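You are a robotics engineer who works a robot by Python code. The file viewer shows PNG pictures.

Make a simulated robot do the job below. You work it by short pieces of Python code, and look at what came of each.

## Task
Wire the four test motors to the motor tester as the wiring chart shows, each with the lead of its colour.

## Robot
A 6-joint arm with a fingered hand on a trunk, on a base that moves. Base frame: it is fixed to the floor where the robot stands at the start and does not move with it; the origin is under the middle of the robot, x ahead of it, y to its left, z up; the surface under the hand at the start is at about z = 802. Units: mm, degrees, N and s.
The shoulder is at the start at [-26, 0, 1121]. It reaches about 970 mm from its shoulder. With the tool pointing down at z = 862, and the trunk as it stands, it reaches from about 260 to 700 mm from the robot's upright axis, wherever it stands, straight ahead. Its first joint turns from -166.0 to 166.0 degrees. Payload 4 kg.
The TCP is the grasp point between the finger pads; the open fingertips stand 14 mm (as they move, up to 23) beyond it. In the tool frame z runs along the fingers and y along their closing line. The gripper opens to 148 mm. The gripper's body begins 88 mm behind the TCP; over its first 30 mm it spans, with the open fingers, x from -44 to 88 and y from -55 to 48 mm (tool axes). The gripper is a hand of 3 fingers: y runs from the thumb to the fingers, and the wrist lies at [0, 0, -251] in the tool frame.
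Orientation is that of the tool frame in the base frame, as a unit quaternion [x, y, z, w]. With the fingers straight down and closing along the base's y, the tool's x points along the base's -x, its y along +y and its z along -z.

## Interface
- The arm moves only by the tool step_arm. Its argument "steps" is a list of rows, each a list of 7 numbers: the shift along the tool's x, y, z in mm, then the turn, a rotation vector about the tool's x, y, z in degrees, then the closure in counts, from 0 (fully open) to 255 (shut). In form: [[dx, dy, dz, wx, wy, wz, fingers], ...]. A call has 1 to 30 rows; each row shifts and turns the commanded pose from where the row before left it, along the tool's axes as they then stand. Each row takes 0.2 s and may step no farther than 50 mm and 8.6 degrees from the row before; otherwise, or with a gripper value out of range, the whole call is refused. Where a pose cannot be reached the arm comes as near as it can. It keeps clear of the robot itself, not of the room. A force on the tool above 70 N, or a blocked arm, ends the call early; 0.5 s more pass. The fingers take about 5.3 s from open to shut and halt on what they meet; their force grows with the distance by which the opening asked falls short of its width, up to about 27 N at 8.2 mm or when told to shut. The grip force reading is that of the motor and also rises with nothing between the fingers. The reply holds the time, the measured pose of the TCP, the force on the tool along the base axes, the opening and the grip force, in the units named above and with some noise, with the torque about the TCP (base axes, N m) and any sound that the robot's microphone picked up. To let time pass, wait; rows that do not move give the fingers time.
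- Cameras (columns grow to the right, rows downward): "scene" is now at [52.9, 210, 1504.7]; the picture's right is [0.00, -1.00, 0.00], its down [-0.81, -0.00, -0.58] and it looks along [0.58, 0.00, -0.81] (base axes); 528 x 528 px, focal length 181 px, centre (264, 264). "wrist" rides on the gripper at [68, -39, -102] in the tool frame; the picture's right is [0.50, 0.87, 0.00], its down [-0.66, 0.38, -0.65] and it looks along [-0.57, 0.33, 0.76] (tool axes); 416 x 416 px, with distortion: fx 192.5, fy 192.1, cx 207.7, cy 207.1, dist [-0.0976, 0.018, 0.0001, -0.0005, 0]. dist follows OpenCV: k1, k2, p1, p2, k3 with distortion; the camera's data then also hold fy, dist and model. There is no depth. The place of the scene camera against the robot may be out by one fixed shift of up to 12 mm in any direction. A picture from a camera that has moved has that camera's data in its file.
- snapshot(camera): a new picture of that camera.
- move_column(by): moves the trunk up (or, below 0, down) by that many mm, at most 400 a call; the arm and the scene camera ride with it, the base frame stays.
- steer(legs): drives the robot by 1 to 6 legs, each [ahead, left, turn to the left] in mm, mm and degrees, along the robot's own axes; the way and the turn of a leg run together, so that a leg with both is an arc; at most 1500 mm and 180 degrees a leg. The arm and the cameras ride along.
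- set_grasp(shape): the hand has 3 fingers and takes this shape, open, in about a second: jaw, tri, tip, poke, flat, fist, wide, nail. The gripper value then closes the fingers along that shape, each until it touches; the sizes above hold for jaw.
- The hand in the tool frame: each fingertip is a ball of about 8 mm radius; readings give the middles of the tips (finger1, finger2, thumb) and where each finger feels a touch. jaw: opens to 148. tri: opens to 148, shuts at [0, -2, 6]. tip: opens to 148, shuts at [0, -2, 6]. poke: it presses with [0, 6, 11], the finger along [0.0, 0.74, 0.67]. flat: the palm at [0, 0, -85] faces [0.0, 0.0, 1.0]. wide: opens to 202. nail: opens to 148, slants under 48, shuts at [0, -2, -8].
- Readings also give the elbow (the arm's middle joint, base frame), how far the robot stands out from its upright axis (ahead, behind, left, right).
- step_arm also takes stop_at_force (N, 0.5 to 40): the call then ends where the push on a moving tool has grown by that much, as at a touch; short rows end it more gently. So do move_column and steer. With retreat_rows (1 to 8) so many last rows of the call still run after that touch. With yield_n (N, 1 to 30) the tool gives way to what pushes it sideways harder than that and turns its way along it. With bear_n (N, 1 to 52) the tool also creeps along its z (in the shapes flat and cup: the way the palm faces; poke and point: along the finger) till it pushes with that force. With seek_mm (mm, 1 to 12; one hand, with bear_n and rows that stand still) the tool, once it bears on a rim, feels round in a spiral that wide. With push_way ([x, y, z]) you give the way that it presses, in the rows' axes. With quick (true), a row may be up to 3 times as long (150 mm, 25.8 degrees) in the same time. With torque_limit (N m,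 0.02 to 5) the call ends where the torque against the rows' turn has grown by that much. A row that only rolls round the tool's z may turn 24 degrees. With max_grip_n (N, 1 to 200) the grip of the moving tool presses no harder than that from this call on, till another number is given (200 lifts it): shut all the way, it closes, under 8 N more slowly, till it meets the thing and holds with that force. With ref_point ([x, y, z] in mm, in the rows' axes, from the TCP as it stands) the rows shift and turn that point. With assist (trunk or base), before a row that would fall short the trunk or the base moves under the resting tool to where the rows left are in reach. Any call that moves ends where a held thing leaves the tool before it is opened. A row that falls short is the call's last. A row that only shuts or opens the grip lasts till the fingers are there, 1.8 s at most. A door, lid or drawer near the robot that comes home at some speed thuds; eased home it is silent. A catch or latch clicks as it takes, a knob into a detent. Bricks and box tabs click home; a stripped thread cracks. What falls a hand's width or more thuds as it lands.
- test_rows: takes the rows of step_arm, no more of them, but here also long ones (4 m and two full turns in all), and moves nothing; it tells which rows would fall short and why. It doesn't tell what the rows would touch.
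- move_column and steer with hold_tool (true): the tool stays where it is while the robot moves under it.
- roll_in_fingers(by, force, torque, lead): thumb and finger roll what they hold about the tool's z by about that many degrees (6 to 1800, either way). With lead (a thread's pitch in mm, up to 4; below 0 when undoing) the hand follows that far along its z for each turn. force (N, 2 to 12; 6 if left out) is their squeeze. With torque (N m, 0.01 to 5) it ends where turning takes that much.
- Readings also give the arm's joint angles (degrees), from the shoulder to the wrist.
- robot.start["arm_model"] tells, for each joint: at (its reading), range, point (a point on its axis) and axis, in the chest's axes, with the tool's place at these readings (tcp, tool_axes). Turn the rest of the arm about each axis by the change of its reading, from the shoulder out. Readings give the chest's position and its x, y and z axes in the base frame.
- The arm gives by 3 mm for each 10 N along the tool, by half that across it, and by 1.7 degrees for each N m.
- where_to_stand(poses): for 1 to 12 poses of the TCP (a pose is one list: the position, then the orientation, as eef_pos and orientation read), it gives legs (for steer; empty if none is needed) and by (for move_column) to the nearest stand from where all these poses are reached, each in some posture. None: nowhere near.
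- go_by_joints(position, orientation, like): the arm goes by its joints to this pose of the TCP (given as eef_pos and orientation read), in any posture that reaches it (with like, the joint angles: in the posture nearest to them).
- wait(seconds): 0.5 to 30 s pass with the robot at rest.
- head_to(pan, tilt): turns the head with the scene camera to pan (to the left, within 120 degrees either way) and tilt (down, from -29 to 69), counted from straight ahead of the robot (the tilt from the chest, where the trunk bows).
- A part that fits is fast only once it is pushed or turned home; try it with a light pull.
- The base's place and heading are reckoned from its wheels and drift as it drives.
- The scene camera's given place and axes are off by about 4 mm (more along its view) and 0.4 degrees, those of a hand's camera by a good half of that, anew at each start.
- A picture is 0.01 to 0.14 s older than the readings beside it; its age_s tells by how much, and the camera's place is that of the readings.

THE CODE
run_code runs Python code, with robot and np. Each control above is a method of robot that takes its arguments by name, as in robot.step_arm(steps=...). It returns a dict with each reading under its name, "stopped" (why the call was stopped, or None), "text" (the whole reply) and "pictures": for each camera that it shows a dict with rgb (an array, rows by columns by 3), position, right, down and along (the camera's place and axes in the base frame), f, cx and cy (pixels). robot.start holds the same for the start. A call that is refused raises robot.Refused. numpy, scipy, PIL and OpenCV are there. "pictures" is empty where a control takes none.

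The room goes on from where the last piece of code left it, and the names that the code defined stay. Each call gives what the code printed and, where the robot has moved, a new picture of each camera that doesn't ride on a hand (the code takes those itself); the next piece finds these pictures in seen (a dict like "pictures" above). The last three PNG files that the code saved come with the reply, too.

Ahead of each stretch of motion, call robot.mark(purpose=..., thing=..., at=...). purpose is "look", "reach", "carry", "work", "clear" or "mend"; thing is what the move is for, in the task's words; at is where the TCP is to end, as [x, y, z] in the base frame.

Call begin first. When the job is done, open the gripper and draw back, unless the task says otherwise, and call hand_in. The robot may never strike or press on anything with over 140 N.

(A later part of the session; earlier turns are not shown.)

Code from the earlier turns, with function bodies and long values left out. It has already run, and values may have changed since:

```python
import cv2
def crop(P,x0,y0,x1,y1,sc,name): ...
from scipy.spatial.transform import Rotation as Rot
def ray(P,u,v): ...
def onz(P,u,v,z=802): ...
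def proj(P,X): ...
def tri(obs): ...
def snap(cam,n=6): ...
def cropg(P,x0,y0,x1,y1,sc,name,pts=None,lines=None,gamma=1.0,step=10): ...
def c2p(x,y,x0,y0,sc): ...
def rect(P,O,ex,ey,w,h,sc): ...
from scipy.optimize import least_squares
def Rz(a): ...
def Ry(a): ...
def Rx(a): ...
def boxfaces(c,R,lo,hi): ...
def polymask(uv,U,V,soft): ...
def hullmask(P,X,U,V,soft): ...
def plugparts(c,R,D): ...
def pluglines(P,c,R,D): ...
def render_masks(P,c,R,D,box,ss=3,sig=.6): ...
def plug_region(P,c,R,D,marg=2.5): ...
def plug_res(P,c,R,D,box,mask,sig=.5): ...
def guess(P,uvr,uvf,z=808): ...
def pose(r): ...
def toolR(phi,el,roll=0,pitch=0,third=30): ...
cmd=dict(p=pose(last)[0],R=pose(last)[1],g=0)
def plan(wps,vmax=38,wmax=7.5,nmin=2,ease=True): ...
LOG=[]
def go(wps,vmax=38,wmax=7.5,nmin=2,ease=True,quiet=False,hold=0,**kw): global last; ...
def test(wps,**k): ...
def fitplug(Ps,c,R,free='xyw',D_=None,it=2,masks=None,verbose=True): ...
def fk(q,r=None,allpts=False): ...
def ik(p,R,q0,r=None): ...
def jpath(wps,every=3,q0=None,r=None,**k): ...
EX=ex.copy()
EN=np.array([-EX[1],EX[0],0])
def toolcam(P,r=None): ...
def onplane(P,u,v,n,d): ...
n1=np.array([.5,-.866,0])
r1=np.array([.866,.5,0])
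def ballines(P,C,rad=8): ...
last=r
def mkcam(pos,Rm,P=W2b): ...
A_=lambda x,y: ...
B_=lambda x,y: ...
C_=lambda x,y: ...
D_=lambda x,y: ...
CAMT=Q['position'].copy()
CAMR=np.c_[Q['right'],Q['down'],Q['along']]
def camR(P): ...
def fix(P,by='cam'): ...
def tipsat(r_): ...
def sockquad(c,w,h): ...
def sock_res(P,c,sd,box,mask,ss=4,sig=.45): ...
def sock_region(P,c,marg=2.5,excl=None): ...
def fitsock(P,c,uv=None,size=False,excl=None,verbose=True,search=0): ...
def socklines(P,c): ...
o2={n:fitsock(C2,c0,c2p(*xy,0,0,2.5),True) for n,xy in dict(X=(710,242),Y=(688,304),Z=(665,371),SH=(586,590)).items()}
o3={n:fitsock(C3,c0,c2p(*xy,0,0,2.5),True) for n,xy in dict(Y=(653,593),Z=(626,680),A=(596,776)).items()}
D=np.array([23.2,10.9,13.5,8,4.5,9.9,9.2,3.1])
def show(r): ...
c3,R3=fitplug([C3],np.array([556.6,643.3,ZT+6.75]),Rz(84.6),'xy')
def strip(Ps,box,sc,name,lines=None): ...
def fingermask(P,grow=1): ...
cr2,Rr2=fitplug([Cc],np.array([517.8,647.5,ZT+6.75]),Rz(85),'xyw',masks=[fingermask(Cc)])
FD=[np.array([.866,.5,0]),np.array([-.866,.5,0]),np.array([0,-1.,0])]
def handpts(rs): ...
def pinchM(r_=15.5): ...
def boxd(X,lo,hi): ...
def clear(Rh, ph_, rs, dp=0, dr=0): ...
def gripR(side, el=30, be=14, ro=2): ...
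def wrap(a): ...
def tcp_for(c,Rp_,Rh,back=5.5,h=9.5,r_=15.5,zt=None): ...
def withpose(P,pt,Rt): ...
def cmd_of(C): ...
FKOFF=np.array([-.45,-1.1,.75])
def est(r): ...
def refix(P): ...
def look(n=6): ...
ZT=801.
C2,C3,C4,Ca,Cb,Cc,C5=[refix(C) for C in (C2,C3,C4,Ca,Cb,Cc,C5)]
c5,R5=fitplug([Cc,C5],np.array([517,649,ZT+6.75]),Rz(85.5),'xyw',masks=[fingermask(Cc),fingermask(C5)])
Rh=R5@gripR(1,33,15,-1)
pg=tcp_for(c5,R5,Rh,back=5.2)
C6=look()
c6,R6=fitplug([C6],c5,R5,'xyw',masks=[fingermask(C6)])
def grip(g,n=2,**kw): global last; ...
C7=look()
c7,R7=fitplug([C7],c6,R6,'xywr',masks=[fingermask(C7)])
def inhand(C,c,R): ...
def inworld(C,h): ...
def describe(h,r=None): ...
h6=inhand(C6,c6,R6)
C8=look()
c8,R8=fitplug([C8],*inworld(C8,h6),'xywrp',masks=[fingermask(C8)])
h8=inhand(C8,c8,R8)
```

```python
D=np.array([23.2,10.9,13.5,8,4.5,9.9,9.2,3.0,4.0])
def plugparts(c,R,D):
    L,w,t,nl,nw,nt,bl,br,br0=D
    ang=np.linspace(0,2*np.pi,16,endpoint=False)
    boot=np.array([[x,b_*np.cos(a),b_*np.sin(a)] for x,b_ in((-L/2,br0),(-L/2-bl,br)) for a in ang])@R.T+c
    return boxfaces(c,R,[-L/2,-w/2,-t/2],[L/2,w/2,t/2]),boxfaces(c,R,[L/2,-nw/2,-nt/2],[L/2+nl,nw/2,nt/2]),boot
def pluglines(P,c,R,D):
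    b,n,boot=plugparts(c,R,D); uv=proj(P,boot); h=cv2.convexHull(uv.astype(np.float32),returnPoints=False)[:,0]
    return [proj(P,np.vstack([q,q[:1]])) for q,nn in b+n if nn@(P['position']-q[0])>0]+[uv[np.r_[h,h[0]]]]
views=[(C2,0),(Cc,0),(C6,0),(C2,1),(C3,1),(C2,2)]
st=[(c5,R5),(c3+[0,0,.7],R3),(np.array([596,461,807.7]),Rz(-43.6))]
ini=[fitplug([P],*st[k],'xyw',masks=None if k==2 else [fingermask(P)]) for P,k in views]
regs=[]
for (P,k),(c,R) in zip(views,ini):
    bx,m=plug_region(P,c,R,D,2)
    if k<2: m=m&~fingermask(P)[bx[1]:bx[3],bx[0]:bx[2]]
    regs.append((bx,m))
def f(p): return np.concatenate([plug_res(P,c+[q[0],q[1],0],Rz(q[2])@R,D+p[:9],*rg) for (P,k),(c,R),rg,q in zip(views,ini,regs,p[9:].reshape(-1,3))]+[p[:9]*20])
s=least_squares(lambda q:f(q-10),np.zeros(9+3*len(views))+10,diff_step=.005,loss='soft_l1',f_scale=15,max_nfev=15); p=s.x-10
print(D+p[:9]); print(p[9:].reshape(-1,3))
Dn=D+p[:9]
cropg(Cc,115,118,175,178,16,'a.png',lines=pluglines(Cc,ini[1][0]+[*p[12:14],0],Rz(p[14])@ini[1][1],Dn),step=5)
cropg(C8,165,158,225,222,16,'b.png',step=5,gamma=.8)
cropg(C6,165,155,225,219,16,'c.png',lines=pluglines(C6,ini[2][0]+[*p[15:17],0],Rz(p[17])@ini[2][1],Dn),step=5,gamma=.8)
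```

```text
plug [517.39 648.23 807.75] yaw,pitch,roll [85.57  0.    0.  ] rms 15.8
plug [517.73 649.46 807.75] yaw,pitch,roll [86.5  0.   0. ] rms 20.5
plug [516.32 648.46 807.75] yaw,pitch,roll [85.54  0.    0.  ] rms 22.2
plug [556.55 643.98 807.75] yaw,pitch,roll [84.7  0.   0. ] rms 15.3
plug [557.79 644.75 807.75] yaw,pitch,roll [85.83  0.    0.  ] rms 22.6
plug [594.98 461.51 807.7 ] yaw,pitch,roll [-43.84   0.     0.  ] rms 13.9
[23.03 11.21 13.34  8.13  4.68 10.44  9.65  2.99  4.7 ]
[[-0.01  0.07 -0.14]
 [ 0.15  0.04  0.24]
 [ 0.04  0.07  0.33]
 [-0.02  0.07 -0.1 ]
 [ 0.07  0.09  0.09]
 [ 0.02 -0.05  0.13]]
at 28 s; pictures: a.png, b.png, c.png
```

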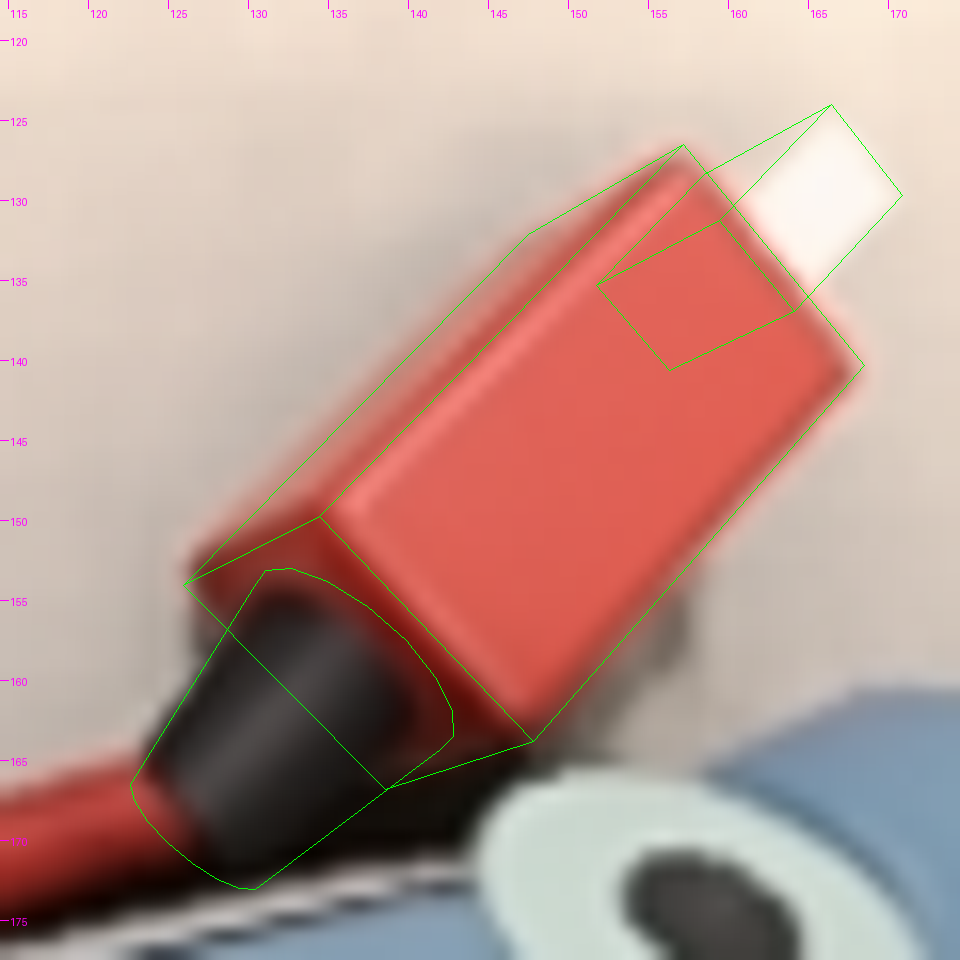

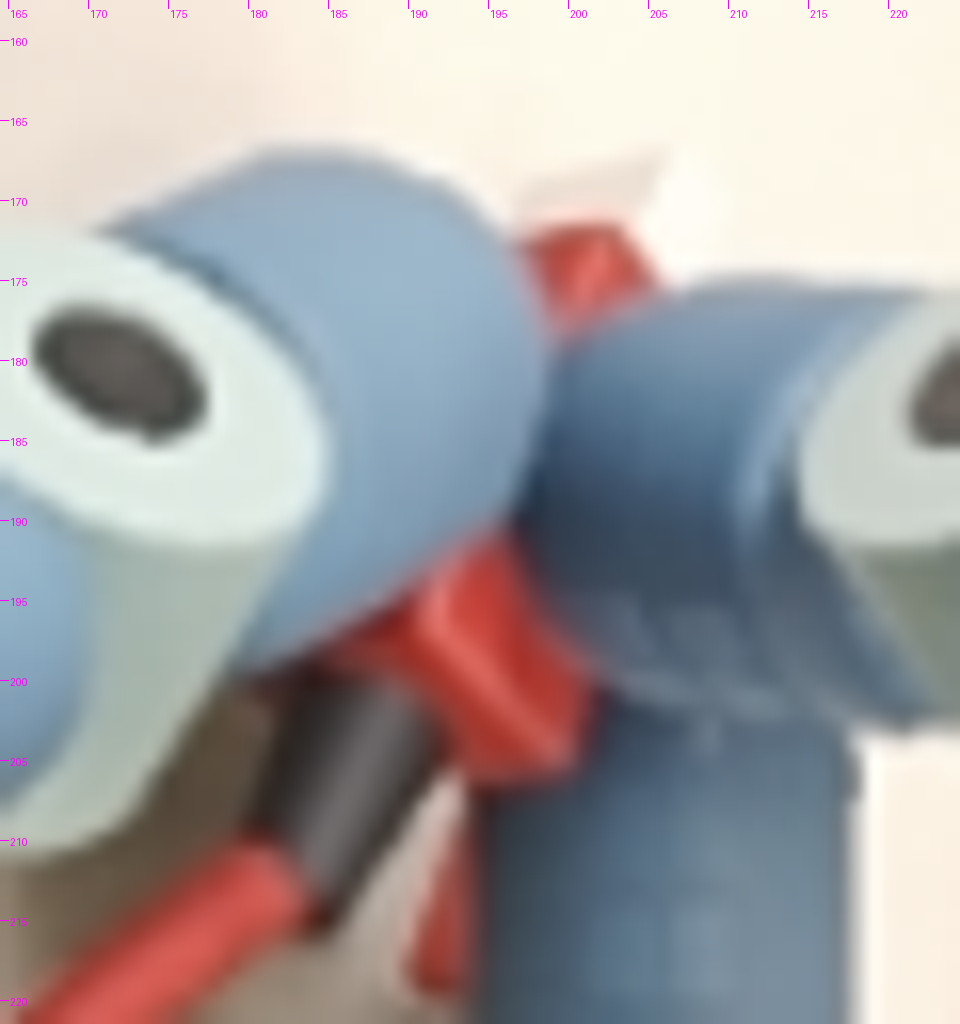

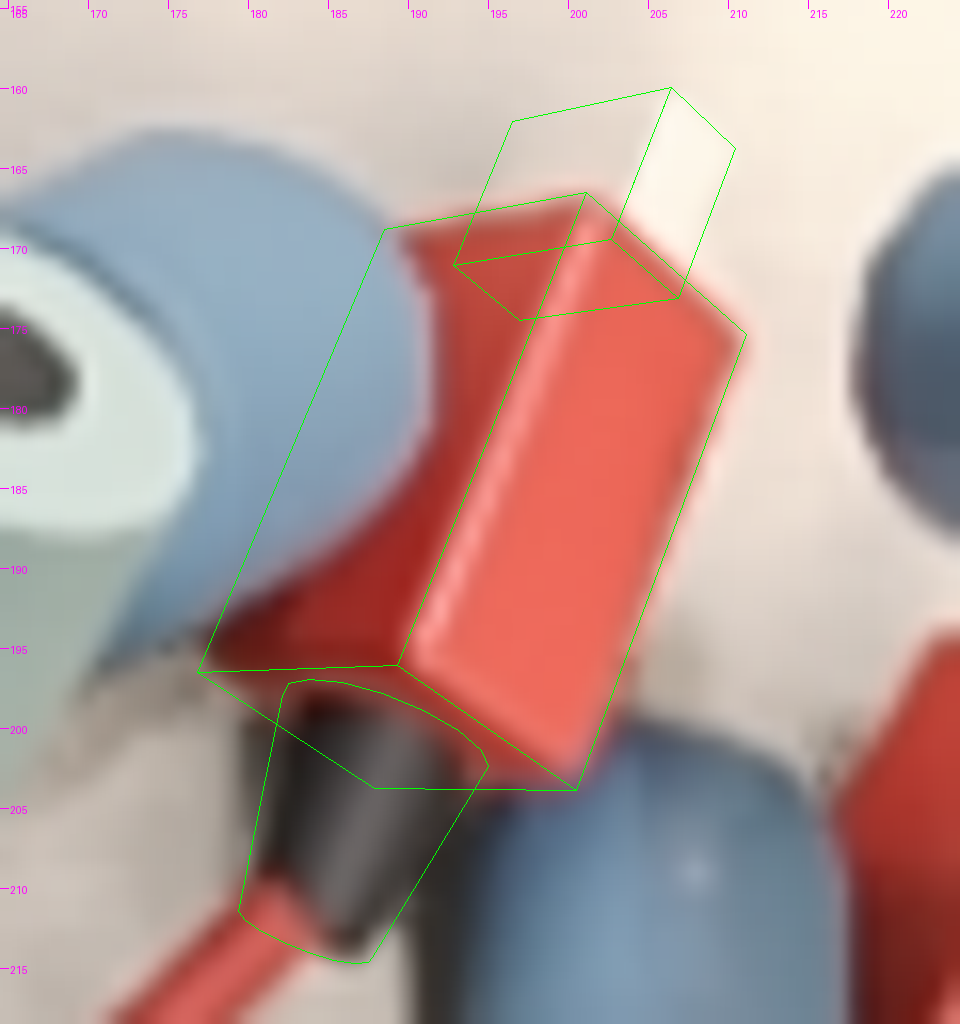

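```python
D=np.array([23,11,13.4,8,4.6,10.4,9.3,2.5,3.8])
def KP(n):
    if n=='boot': return np.array([-D[0]/2-D[6],0,0])
    x,w,t={'n':(D[0]/2+D[3],D[4],D[5]),'f':(D[0]/2,D[1],D[2]),'r':(-D[0]/2,D[1],D[2])}[n[0]]
    return np.array([x,w/2*(1 if n[2]=='l' else -1),t/2*(1 if n[1]=='t' else -1)])
def touchres(c,R,r):
    t=r.get('touch') or [None]*3; o=[]
    if t[1] is not None and t[2] is not None: o.append((R.T@((np.array(t[1])+t[2])/2-c))[1]/.8)
    o.append((R.T@((np.array(r['fingertips'][1])+r['fingertips'][2])/2-c))[1]/1.)
    return np.array(o)
def fitkp(C,h,kps):
    Qn=mkcam(CAMT,CAMR,C)
    ap=lambda q:(h[0]+q[:3],h[1]@Rot.from_rotvec(q[3:],degrees=True).as_matrix())
    def f(q):
        c,R=ap(q); return np.r_[np.concatenate([(proj(Qn,c+R@KP(k))[0]-v[:2])/(v[2] if len(v)>2 else .5) for k,v in kps.items()]),touchres(c,R,C['r']),q[3:]/20]
    s=least_squares(f,np.zeros(6)); print('res',s.fun[:-3].round(1),'sd',np.sqrt(np.diag(np.linalg.inv(s.jac.T@s.jac)))); return ap(s.x)
def fitimg(Cs,h,masks,it=2,marg=1.5):
    Qs=[mkcam(CAMT,CAMR,C) for C in Cs]
    for i in range(it):
        ap=lambda q:(h[0]+q[:3],h[1]@Rot.from_rotvec(q[3:],degrees=True).as_matrix())
        regs=[plug_region(Q_,*h,D,marg) for Q_ in Qs]; regs=[(b_,m&~mm[b_[1]:b_[3],b_[0]:b_[2]]) for (b_,m),mm in zip(regs,masks)]
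        def f(q):
            c,R=ap(q-10); a=np.concatenate([plug_res(Q_,c,R,D,*rg) for Q_,rg in zip(Qs,regs)]); a=np.sign(a)*15*np.sqrt(2*(np.sqrt(1+(a/15)**2)-1))
            return np.r_[a/50,touchres(c,R,Cs[-1]['r']),(q[3:]-10)/15]
        s=least_squares(f,np.zeros(6)+10,diff_step=.005,max_nfev=20); h=ap(s.x-10)
    return h
def showhand(C,hs,name='a.png',box=(165,155,225,222),sc=9,extra=[]):
    Qn=mkcam(CAMT,CAMR,C); strip([Qn]*len(hs),box,sc,name,lines=[([] if h is None else pluglines(Qn,*h,D)+extra) for h in hs])
h8=fitkp(C8,h6,dict(ntl=(206.3,166.6),nbl=(197.2,169.2,1),ftl=(202.8,171),rtl=(190,196),rtr=(200,206.2),boot=(182.3,213,.8))); describe(h8)
h8b=fitimg([C8],h8,[fingermask(C8)]); describe(h8b)
showhand(C8,[h8,h8b])
def joints_seen(C,th,f1):
    Qn=mkcam(CAMT,CAMR,C)
    for a_,b_,h in zip(th,f1,(10,9)):
        X=onplane(Qn,*a_,np.array([1.,0,0]),h); Y=onplane(Qn,*b_,n1,h); print('thumb r,z %.1f %.1f  f1 %.1f %.1f'%(-X[1],X[2],Y@r1,Y[2]))
F_=lambda x,y:c2p(x,y,0,0,2.5)
joints_seen(C8,[F_(290,484),F_(431,454)],[F_(667,504),F_(567,455)])
for h in (h8,h8b):
    M=Rx(90)@h[1].T; print(clear(M,-M@h[0],(2.2,13.4,13.1)))
```

```text
res [ 1.2  0.1 -0.6  0.1 -0.9 -0.2  0.3  0.1 -0.5 -0.2  0.4  0.2 -0.3  0.3] sd [0.57 0.37 0.95 2.33 1.02 0.89]
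tips in plug frame [array([-1.62,  0.5 , 13.31]), array([ -6.21, -11.15,   4.87]), array([-2.93, 11.69,  5.4 ])]
touch in plug frame [array([-1.74, -0.55,  6.99]), array([-5.43, -5.8 ,  6.03]), array([-2.15,  5.35,  6.03])]
el 25.6 beta 4.8 pinch line [0.09 1.   0.01]
tips in plug frame [array([-0.47,  1.95, 12.34]), array([ -5.62, -11.16,   6.87]), array([-1.21, 10.96,  1.96])]
touch in plug frame [array([-0.64, -0.59,  6.45]), array([-4.58, -5.73,  6.73]), array([-0.75,  4.92,  4.11])]
el 22.9 beta 13.8 pinch line [ 0.14  0.96 -0.23]
thumb r,z 45.6 -41.2  f1 35.7 -40.4
thumb r,z 24.8 -15.6  f1 19.2 -11.8
{'table': (-6.8, 'wrist'), 'face': (3.2, 'f10'), 'L36': (26.1, 'th0'), 'R61': (-7.7, 'f11')}
{'table': (-0.8, 'f22'), 'face': (2.1, 'f10'), 'L36': (22.8, 'th0'), 'R61': (1.3, 'f11')}
at 28 s; pictures: a.png
```

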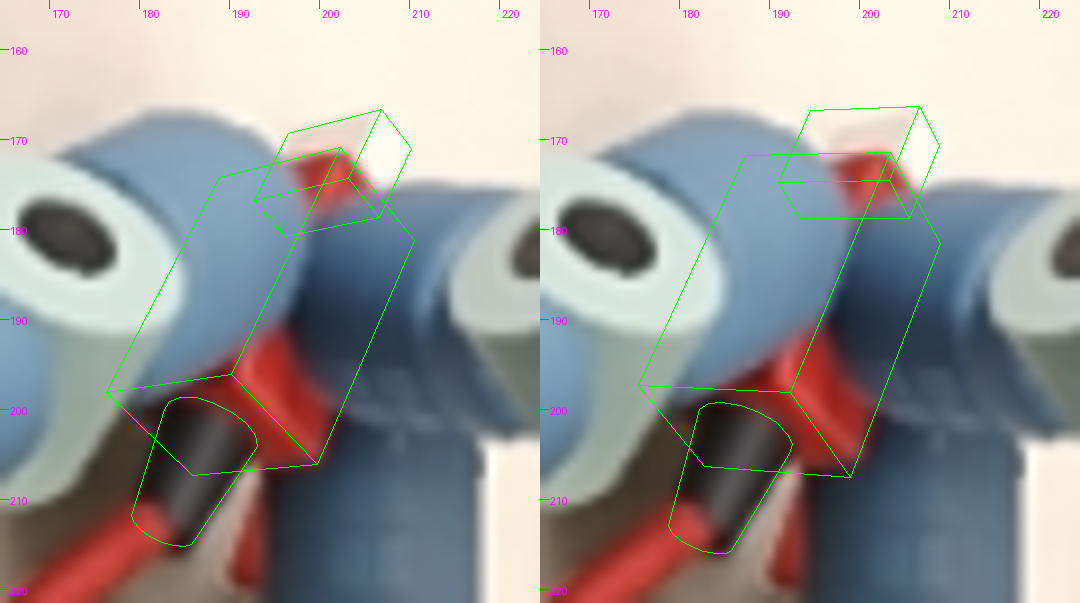

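```python
robot.mark(purpose='mend',thing='red lead',at=(cmd['p']+[0,0,-25]).tolist())
r=go([(cmd['p']+[0,0,-19],Rh,255)],vmax=7,max_grip_n=8,quiet=True)
r=grip(243,3)
C9=look()
showhand(C9,[None,h8])
print(r['text'])
```

```text
{'stopped': None, 'time_s': 30.2, 'eef_pos': [517.6, 643.7, 826.0], 'force': [0.8, -0.8, 0.0], 'moment': [0.0, 0.02, -0.01], 'finger_gap': 6.2, 'finger_force': 0.1, 'fingertips': [[3.7, 1.9, 4.6], [-12.2, 7.8, 5.8], [-0.4, -13.7, 6.0]]}
{'mean force': [0.15, -0.01, -0.17], 'touch': [[-2.5, -0.5, 8.1], [-8.7, 2.5, 6.7], [-2.6, -7.8, 6.4]]}
time_s: 30.2
eef_pos: [517.6, 643.7, 826.0]
orientation: [0.561, 0.677, 0.443, -0.178]
force: [0.8, -0.8, 0.0]
mean force: [0.15, -0.01, -0.17]
moment: [0.0, 0.02, -0.01]
finger_gap: 6.2
finger_force: 0.1
shape: jaw
fingertips: [[3.7, 1.9, 4.6], [-12.2, 7.8, 5.8], [-0.4, -13.7, 6.0]]
touch: [[-2.5, -0.5, 8.1], [-8.7, 2.5, 6.7], [-2.6, -7.8, 6.4]]
joint angles: [-19.7, 47.6, 0.0, 121.1, -46.9, -52.4, 62.9]
elbow: [403.9, 403.4, 1300.1]
joints allow a turn about the tool's z of: [110.0, -230.0]
trunk travel left (down, up): [-271.0, 46.0]
robot x, y, heading: [130.7, 267.2, 7.0]
stands out: [460.0, 281.0, 350.0, 260.0]
chest position: [77.9, 261.4, 1124.1]
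chest axes: [[0.9836, 0.1173, -0.1367], [-0.1184, 0.993, 0.0], [0.1358, 0.0162, 0.9906]]
head pan, tilt: [0.0, 54.5]
at 30 s; pictures: scene, a.png
```

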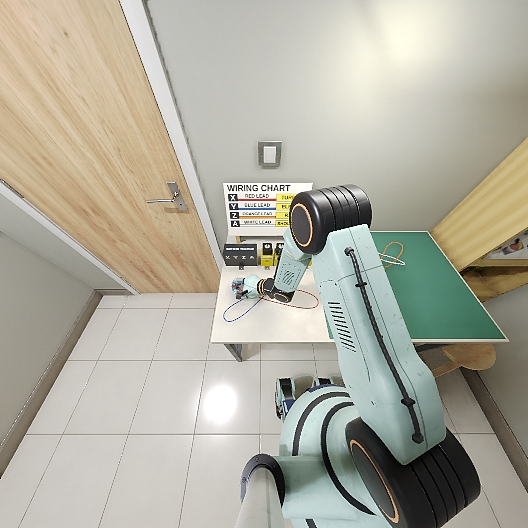

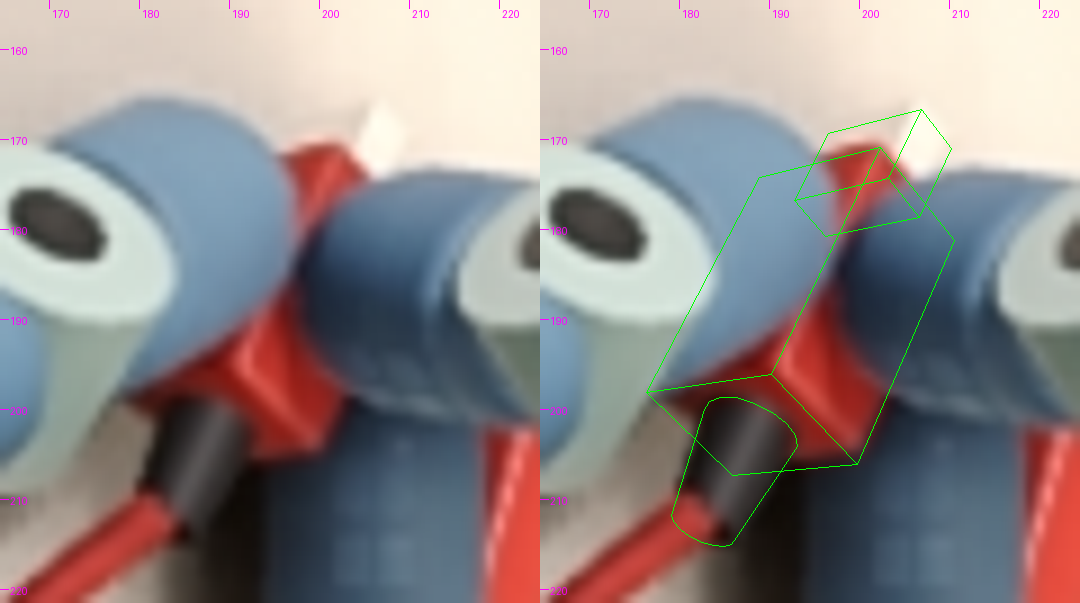

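```python
cropg(C7,165,158,225,222,16,'a.png',step=5,gamma=.8)
cropg(C9,165,158,225,222,16,'b.png',step=5,gamma=.8)
print(robot.start['text'])
import inspect
print([m for m in dir(robot) if not m.startswith('_')])
```

```text
time_s: 0.0
eef_pos: [440.9, 9.4, 1082.2]
orientation: [0.0, 1.0, 0.0, 0.0]
force: [0.7, -0.1, -0.3]
moment: [-0.02, 0.02, 0.01]
finger_gap: 148.0
finger_force: 0.1
shape: jaw
fingertips: [[70.5, 41.1, 6.2], [-71.1, 41.2, 6.2], [0.2, -82.7, 6.0]]
joint angles: [-1.3, 9.1, 0.0, 102.2, -0.2, 60.8, -88.6]
elbow: [121.2, 3.2, 1470.4]
trunk travel left (down, up): [-271.0, 46.0]
robot x, y, heading: [-1.6, -1.0, 0.1]
stands out: [523.0, 281.0, 335.0, 260.0]
chest position: [-55.5, -1.2, 1125.1]
chest axes: [[0.9906, 0.0, -0.1367], [0.0, 1.0, 0.0], [0.1367, 0.0, 0.9906]]
head pan, tilt: [0.0, 54.5]
['Refused', 'start']
at 30 s; pictures: a.png, b.png
```

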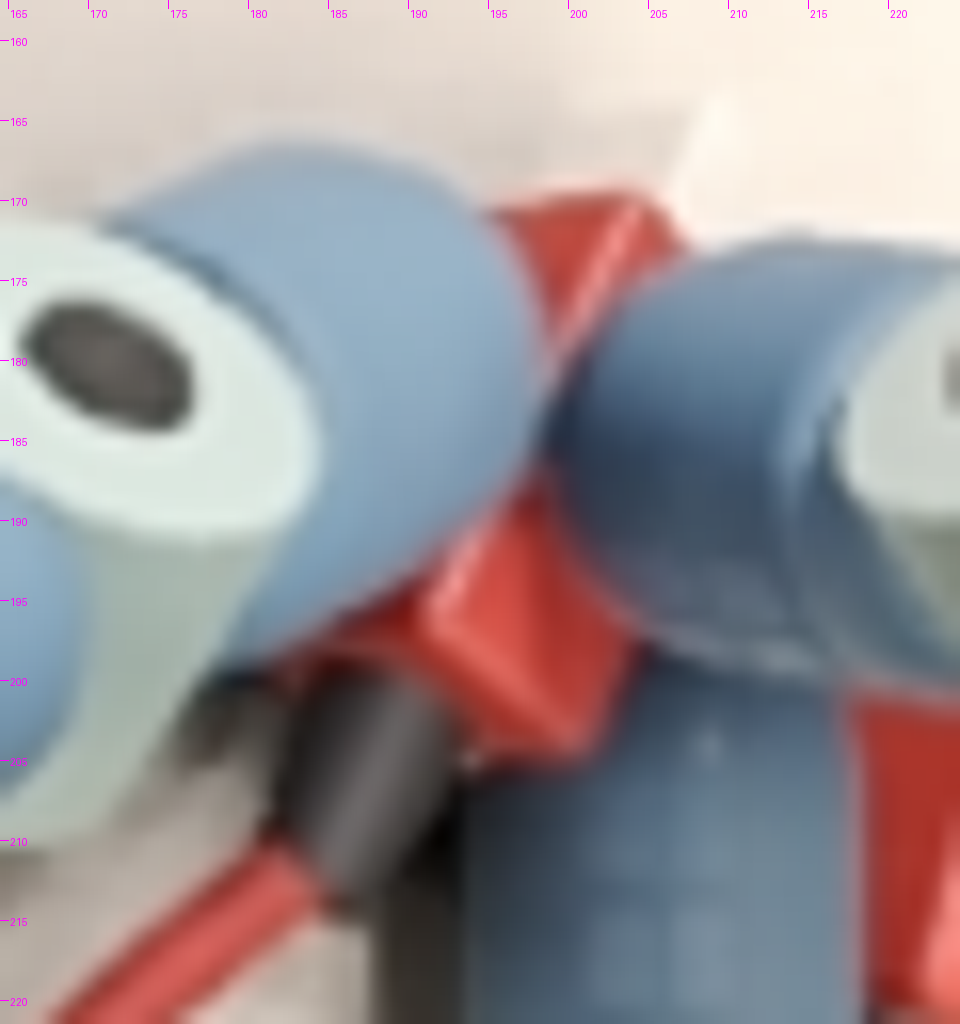

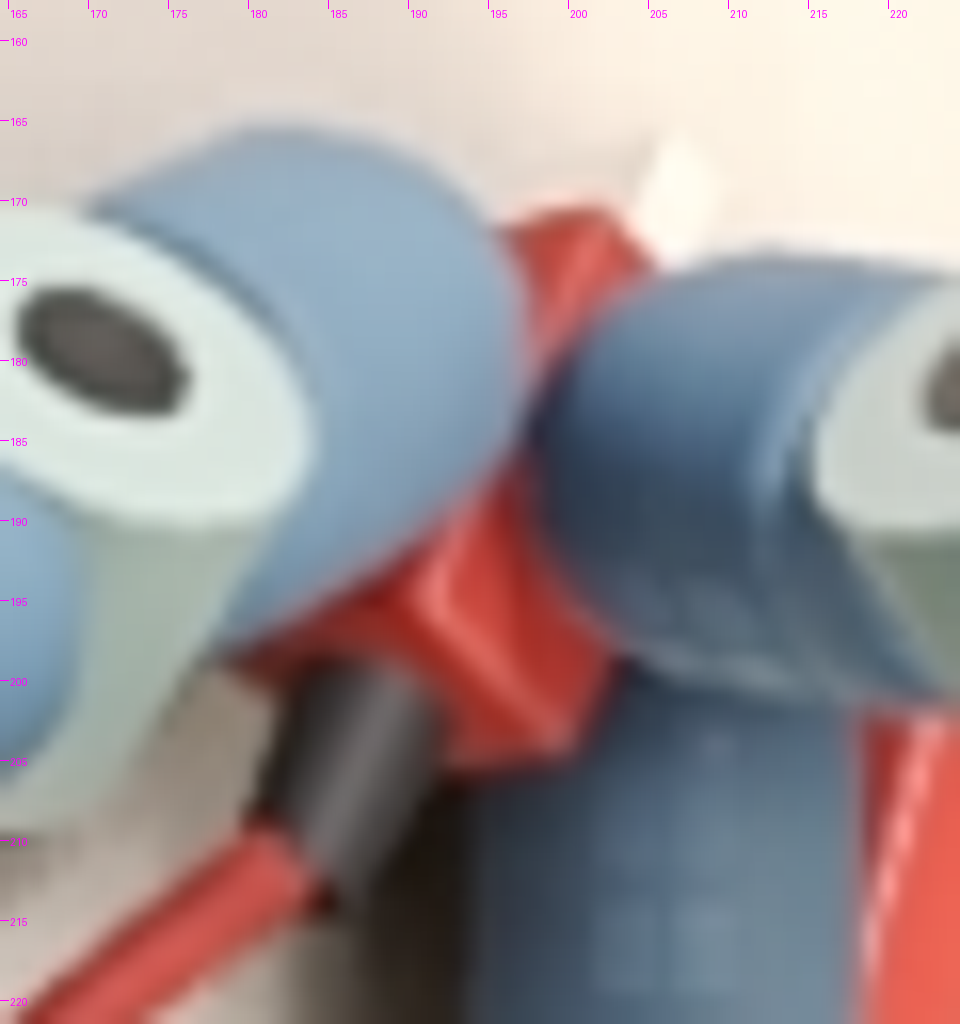

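```python
G_=lambda x,y,*s:(*c2p(x,y,165,158,16),*s)
h7=fitkp(C7,h6,dict(ntl=G_(715,88),ftl=G_(640,184),rtl=G_(412,622),rtr=G_(580,762),boot=G_(312,885,.8))); describe(h7,C7['r'])
h9=fitkp(C9,h6,dict(ntl=G_(668,127),ftl=G_(602,200),rtl=G_(408,598),rtr=G_(565,762),rbl=G_(215,655,1),boot=G_(290,868,.8))); describe(h9,C9['r'])
for C,h in((C7,h7),(C8,h8),(C9,h9)):
    c,R=inworld(C,h); print(c,Rot.from_matrix(R).as_euler('ZYX',degrees=True))
def handpts(rs):
    pts=[];rad=[];nm=[]
    for i,r_ in enumerate(rs):
        dr=r_-24.6
        ch=[(r_+1.8,7.3),(34.8+.87*dr,-15.6),(53+.65*dr,-42),(38,-87)] if i==2 else [(r_+1.4,6.5),(40.1+.93*dr,-11.3),(51.6+.71*dr,-41.5),(38,-87)]
        ch=[FD[i]*a+[0,0,b_] for a,b_ in ch]
        for k in range(3):
            for t in np.linspace(0,1,7):
                pts.append(ch[k]*(1-t)+ch[k+1]*t); rad.append([8,8.3,8.5][k]); nm.append('%s%d'%(['f1','f2','th'][i],k))
    for z in(-88,-110,-136):
        for a in np.arange(0,6.28,.2): pts.append(np.array([44*np.cos(a),48*np.sin(a),z])); rad.append(0); nm.append('body')
    pts.append(np.array([76,-44,-112.])); rad.append(20); nm.append('cam')
    pts.append(np.array([0,0,-251.])); rad.append(65); nm.append('wrist')
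    return np.array(pts),np.array(rad),np.array(nm)
for h in (h7,h8,h9):
    M=Rx(90)@h[1].T
    for dp in(0,4): print(dp,clear(M,-M@h[0],(3,13.8,13.3),dp,0))
S9=snap('scene',6); crop(S9,215,240,315,330,10,'a.png')
```

```text
res [ 0.6  0.3 -0.9 -0.4  0.5  0.3  0.1  0.1 -0.3 -0.5  0.2 -0.3] sd [0.51 0.41 0.88 3.   1.39 1.11]
tips in plug frame [array([ 1.07, -1.74, 13.63]), array([ -8.41, -12.49,   5.35]), array([-3.27, 11.8 ,  4.93])]
touch in plug frame [array([ 2.03, -1.74,  8.2 ]), array([-7.03, -5.9 ,  4.4 ]), array([-2.78,  6.22,  4.42])]
el 33.7 beta 10.1 pinch line [0.18 0.98 0.01]
res [ 0.6  0.4 -0.5 -0.1 -0.1  0.5  0.2 -0.7 -1.1 -0.9  0.6  0.5 -0.1  0. ] sd [0.58 0.39 0.97 2.54 1.17 0.95]
tips in plug frame [array([-1.95, -0.03, 16.15]), array([ -6.94, -12.2 ,   5.37]), array([-4.47, 12.2 ,  5.85])]
touch in plug frame [array([-1.79, -0.76,  8.67]), array([-5.32, -5.99,  5.58]), array([-4.3 ,  5.91,  6.34])]
el 26.2 beta 4.7 pinch line [0.1  0.99 0.04]
[518.78 648.7  807.47] [81.53 -1.08  0.11]
[518.62 648.48 831.51] [76.6   7.25  1.6 ]
[518.89 649.68 810.62] [77.6   6.83 -0.37]
0 {'table': (2.1, 'f22'), 'face': (2.3, 'f10'), 'L36': (25.1, 'f20'), 'R61': (-9.2, 'f11')}
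4 {'table': (7.4, 'f22'), 'face': (2.3, 'f10'), 'L36': (24.8, 'f20'), 'R61': (-6.9, 'f11')}
0 {'table': (-6.8, 'wrist'), 'face': (2.4, 'f10'), 'L36': (25.6, 'th0'), 'R61': (-6.7, 'f11')}
4 {'table': (2.1, 'f22'), 'face': (2.4, 'f10'), 'L36': (25.4, 'f20'), 'R61': (-5.3, 'f11')}
0 {'table': (-7.0, 'wrist'), 'face': (3.8, 'f10'), 'L36': (26.2, 'f20'), 'R61': (-6.4, 'f11')}
4 {'table': (3.2, 'f22'), 'face': (3.8, 'f10'), 'L36': (25.9, 'f20'), 'R61': (-5.6, 'f11')}
at 30 s; pictures: a.png
```

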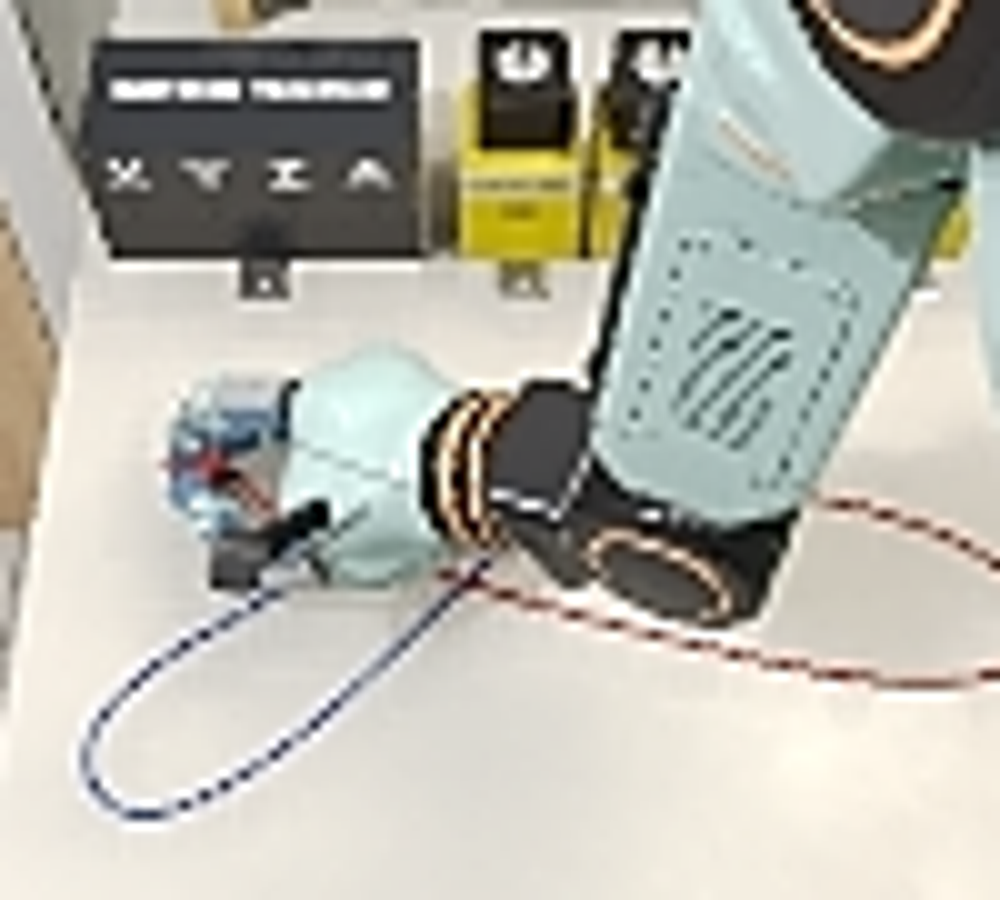

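```python
r=go([(cmd['p']+[0,0,-2.5],Rh,243)],nmin=1,quiet=True)
r=go([(cmd['p']+[0,0,-2.5],Rh,228)],nmin=1,hold=2,max_grip_n=8)
C10=look()
c10,R10=fitplug([C10],np.array([518.5,649,807.7]),Rz(82),'xyw',masks=[fingermask(C10)])
h10=inhand(C10,c10,R10); describe(h10)
showhand(C10,[None,h10])
```

```text
{'stopped': None, 'time_s': 32.0, 'eef_pos': [517.9, 645.4, 821.4], 'force': [-0.8, 0.2, 0.3], 'moment': [-0.01, 0.04, -0.02], 'finger_gap': 17.6, 'finger_force': 0.0, 'fingertips': [[8.0, 4.8, 4.6], [-13.8, 8.1, 4.4], [-0.8, -15.9, 4.7]]}
{'mean force': [0.07, 0.34, 0.24]}
err [ 0.8  0.7 -0.5] [0.09 0.28 0.28]
plug [517.72 649.06 807.7 ] yaw,pitch,roll [76.54  0.    0.  ] rms 29.0
tips in plug frame [array([ 4.45, -1.52, 18.71]), array([ -6.24, -14.05,   4.05]), array([-4.  , 13.15,  3.9 ])]
touch in plug frame []
el 33.0 beta 4.2 pinch line [0.09 1.   0.02]
at 32 s; pictures: scene, a.png
```

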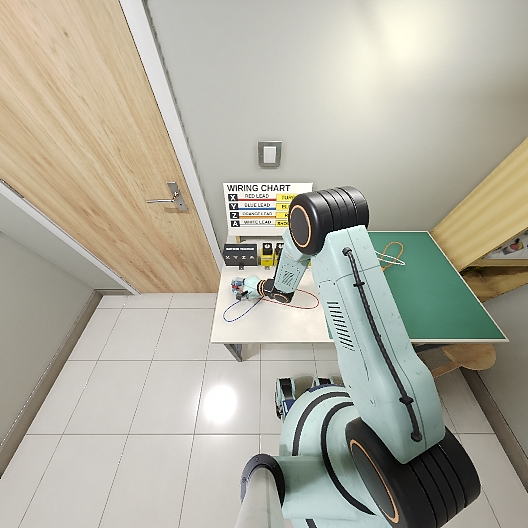

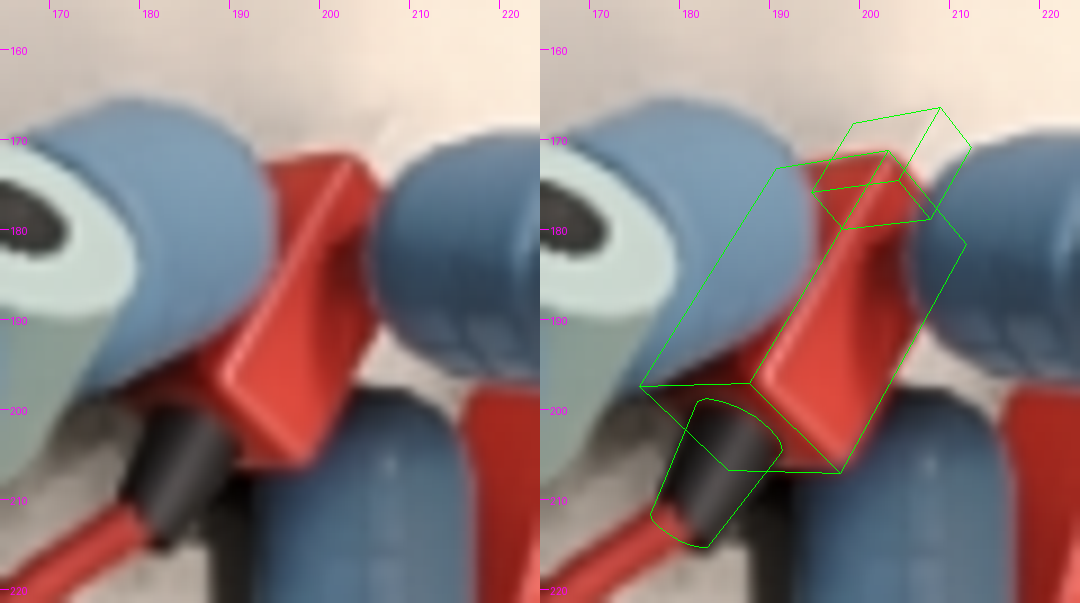

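```python
Rh=R10@gripR(1,33,17,-1)
pg=tcp_for(c10,R10,Rh,back=4.3,h=7,r_=15); print(pg,C10['pt'])
go([(pg+[0,0,2.5],Rh,228)],wmax=4)
r=go([(pg+[0,0,-3],Rh,228)],vmax=.8,ease=False,stop_at_force=3)
C11=look()
c11,R11=fitplug([C11],c10,R10,'xyw',masks=[fingermask(C11)])
h11=inhand(C11,c11,R11); describe(h11)
showhand(C11,[None,h11])
```

```text
[515.96 643.24 818.1 ] [517.13 644.64 821.1 ]
{'stopped': None, 'time_s': 33.2, 'eef_pos': [517.0, 644.1, 819.1], 'force': [0.5, -0.2, -0.7], 'moment': [-0.01, 0.01, 0.0], 'finger_gap': 16.7, 'finger_force': 0.0, 'fingertips': [[13.7, 8.3, 5.3], [-14.6, 7.2, 5.7], [0.1, -16.4, 6.2]]}
err [ 1.04  0.86 -1.5 ] [-0.08 -0.03  0.14]
{'stopped': "stopped in row 5: the force on the tool changed by as much as was asked; the commanded pose now lies on the row's line, as far along as the tool got", 'time_s': 34.8, 'eef_pos': [515.0, 643.2, 818.0], 'force': [-0.2, -0.7, 1.4], 'moment': [0.01, 0.02, -0.04], 'finger_gap': 15.6, 'finger_force': 0.2, 'fingertips': [[13.7, 8.3, 5.3], [-13.3, 8.2, 6.2], [0.2, -15.0, 5.9]]}
{'touch': [None, [-16.6, 4.6, 8.4], [-4.7, -14.9, 12.7]], 'stopped in row 5': "the force on the tool changed by as much as was asked; the commanded pose now lies on the row's line, as far along as the tool got"}
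err [-0.96 -0.04  2.9 ] [-0.17  0.17  0.49]
plug [517.38 647.85 807.7 ] yaw,pitch,roll [69.59  0.    0.  ] rms 22.5
tips in plug frame [array([ 7.51, -3.  , 21.23]), array([ -6.58, -13.84,   0.89]), array([-2.3 , 12.65,  1.63])]
touch in plug frame [None, array([ -7.02, -12.18,  -4.18]), array([ 0.65,  9.72, -5.65])]
el 33.2 beta 8.9 pinch line [0.17 0.99 0.02]
at 35 s; pictures: scene, a.png
```

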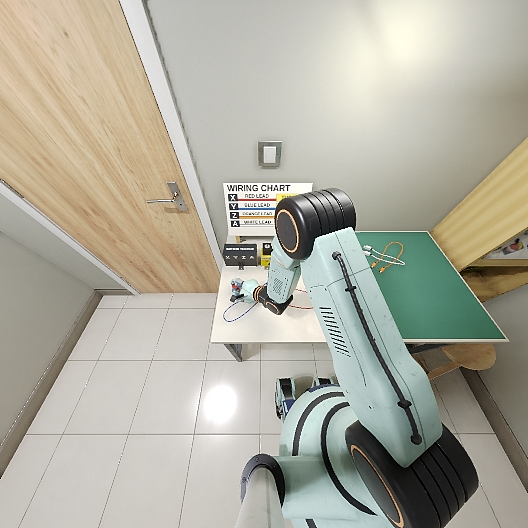

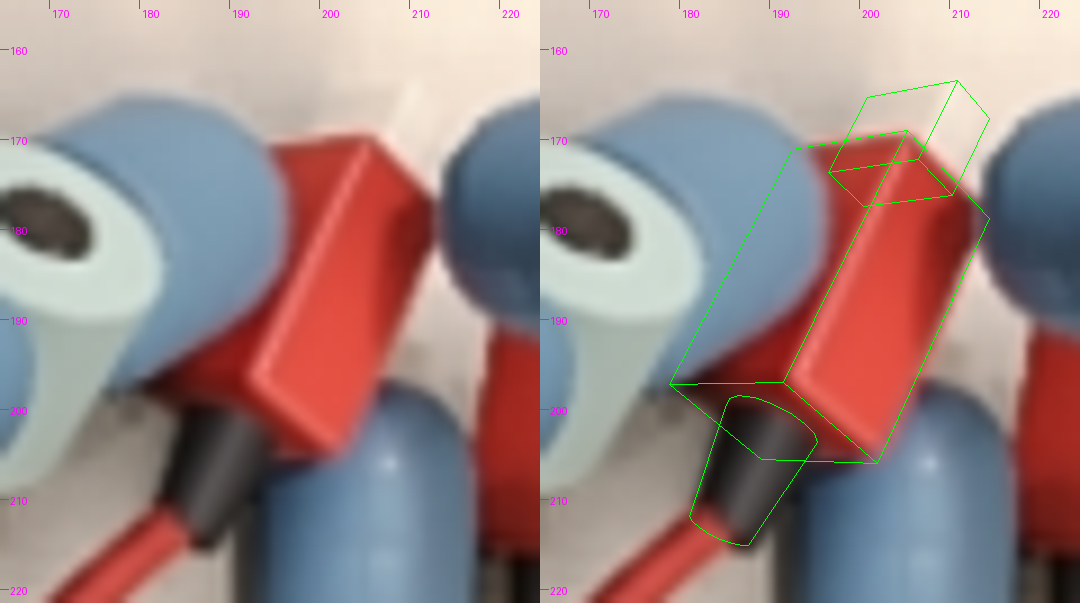

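```python
r=go([(cmd['p']+[0,0,-1],Rh,255)],nmin=1,max_grip_n=10,quiet=True)
r=grip(255,2)
C12=look(4)
robot.mark(purpose='carry',thing='red lead',at=[612,692,841])
r=go([(cmd['p']+[2,3,25],Rh,255)],vmax=6,hold=2)
C13=look()
showhand(C12,[None,h11])
cropg(C13,165,158,225,222,16,'b.png',step=5,gamma=.8)
```

```text
{'stopped': None, 'time_s': 36.4, 'eef_pos': [515.0, 643.4, 817.8], 'force': [-0.4, 0.4, 2.8], 'moment': [0.06, -0.1, 0.04], 'finger_gap': 10.4, 'finger_force': 9.9, 'fingertips': [[5.9, 2.9, 5.1], [-10.5, 7.8, 5.0], [-0.1, -12.3, 4.5]]}
{'mean force': [-0.23, 0.71, 2.63], 'touch': [[2.1, 3.1, 12.2], [-9.5, 3.2, 3.6], [-2.4, -6.8, 5.4]]}
{'stopped': None, 'time_s': 38.0, 'eef_pos': [516.5, 645.6, 841.5], 'force': [0.1, -0.7, 0.3], 'moment': [-0.01, 0.0, -0.03], 'finger_gap': 10.3, 'finger_force': 6.3, 'fingertips': [[5.1, 2.8, 4.3], [-12.0, 7.6, 5.4], [-0.1, -12.7, 6.7]]}
{'mean force': [0.0, 0.01, -0.16], 'touch': [[-0.1, 0.4, 7.9], [-8.5, 2.2, 3.6], [-3.0, -7.9, 6.0]]}
err [-0.5 -0.6 -0.5] [-0.05  0.09 -0.08]
at 38 s; pictures: scene, a.png, b.png
```

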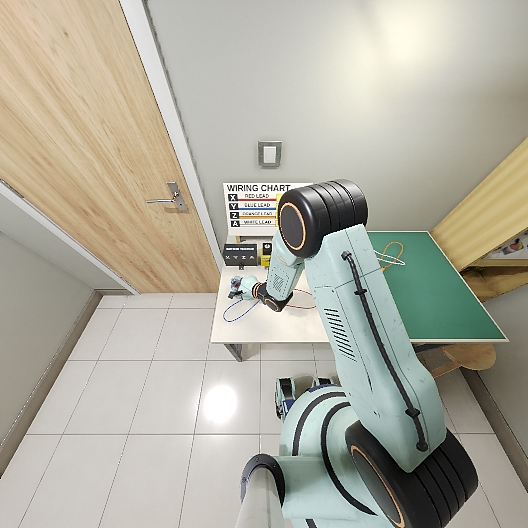

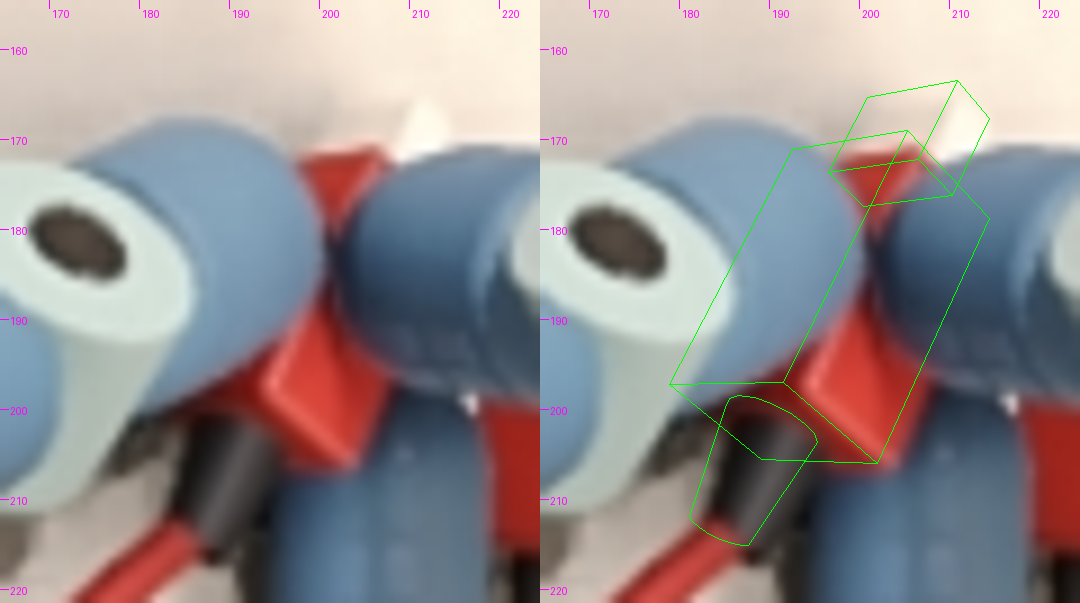

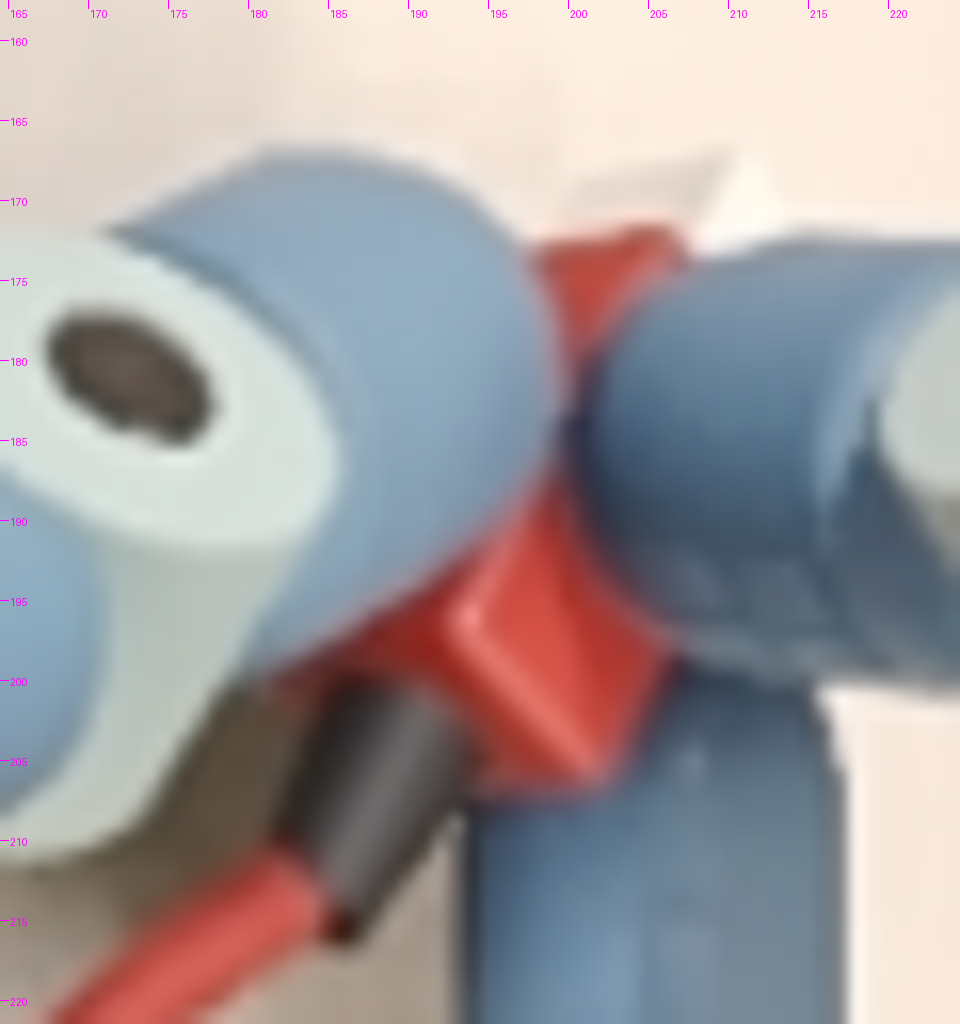

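```python
h13=fitkp(C13,h11,dict(ntl=G_(742,143),nbl=G_(575,182,1),ftl=G_(678,220),rtl=G_(440,622),rtr=G_(600,795),boot=G_(312,895,.8))); describe(h13)
def rs_of(r): return [np.hypot(*t[:2]) for t in r['fingertips']]
M=Rx(90)@h13[1].T
for dp in(0,3,5): print(dp,clear(M,-M@h13[0],rs_of(last),dp,0))
# sockets from the stored views
obsS={}
for C,names in((C2,['X','Y','Z','SH']),(C3,'YZA'),(C4,'ZA'),(Cc,'YZA'),(C5,'Z')):
    for n in names:
        c_=fitsock(C,{**o2,**o3}[n]+[0,0,1],search=2.3,verbose=False); obsS.setdefault(n,[]).append((C,*proj(C,c_)[0]))
for n in 'YZ': X,e=tri(obsS[n]); print(n,X,X@EN,X@EX,np.ravel(e))
for n in obsS: print(n,[(lambda X:np.array([X@EX,X[2]]))(onplane(*o,EN,709.6)) for o in obsS[n]])
```

```text
res [ 0.8  0.5  0.4 -0.1 -1.3 -0.3  0.7  0.5 -0.4 -0.5  0.1 -0.1 -0.  -0.5] sd [0.55 0.34 0.93 2.31 1.05 0.89]
tips in plug frame [array([ 1.08,  0.16, 13.79]), array([ -4.92, -12.19,   2.47]), array([-1.97, 11.18,  1.86])]
touch in plug frame [array([ 1.41, -0.42,  7.06]), array([-5.85, -5.67,  3.6 ]), array([-3.05,  5.64,  2.13])]
el 29.1 beta 4.4 pinch line [ 0.07  1.   -0.  ]
0 {'table': (-8.7, 'wrist'), 'face': (-0.1, 'f10'), 'L36': (23.0, 'th0'), 'R61': (-8.8, 'f11')}
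3 {'table': (0.0, 'f22'), 'face': (-0.1, 'f10'), 'L36': (22.8, 'f20'), 'R61': (-7.3, 'f11')}
5 {'table': (2.5, 'f22'), 'face': (-0.1, 'f10'), 'L36': (22.7, 'f20'), 'R61': (-6.2, 'f11')}
Y [632.84 661.7  841.27] 708.8464606278094 -579.5486942080365 [ 0.29 -0.09 -0.43 -0.16  0.11  0.24]
Z [638.14 626.82 840.32] 709.850826730233 -544.2829428756934 [ 0.29  0.04 -0.59 -0.56  0.21  0.27 -0.08  0.04  0.14  0.14]
X [array([-615.96,  840.41])]
Y [array([-580.2 ,  840.29]), array([-579.69,  841.37]), array([-580.06,  840.68])]
Z [array([-544.19,  840.11]), array([-543.92,  841.24]), array([-544.44,  840.17]), array([-544.3 ,  840.52]), array([-544.4 ,  840.25])]
SH [array([-439.86,  839.7 ])]
A [array([-508.14,  841.33]), array([-508.54,  840.34]), array([-508.41,  840.58])]
at 38 s; pictures: none, as the robot has not moved
```

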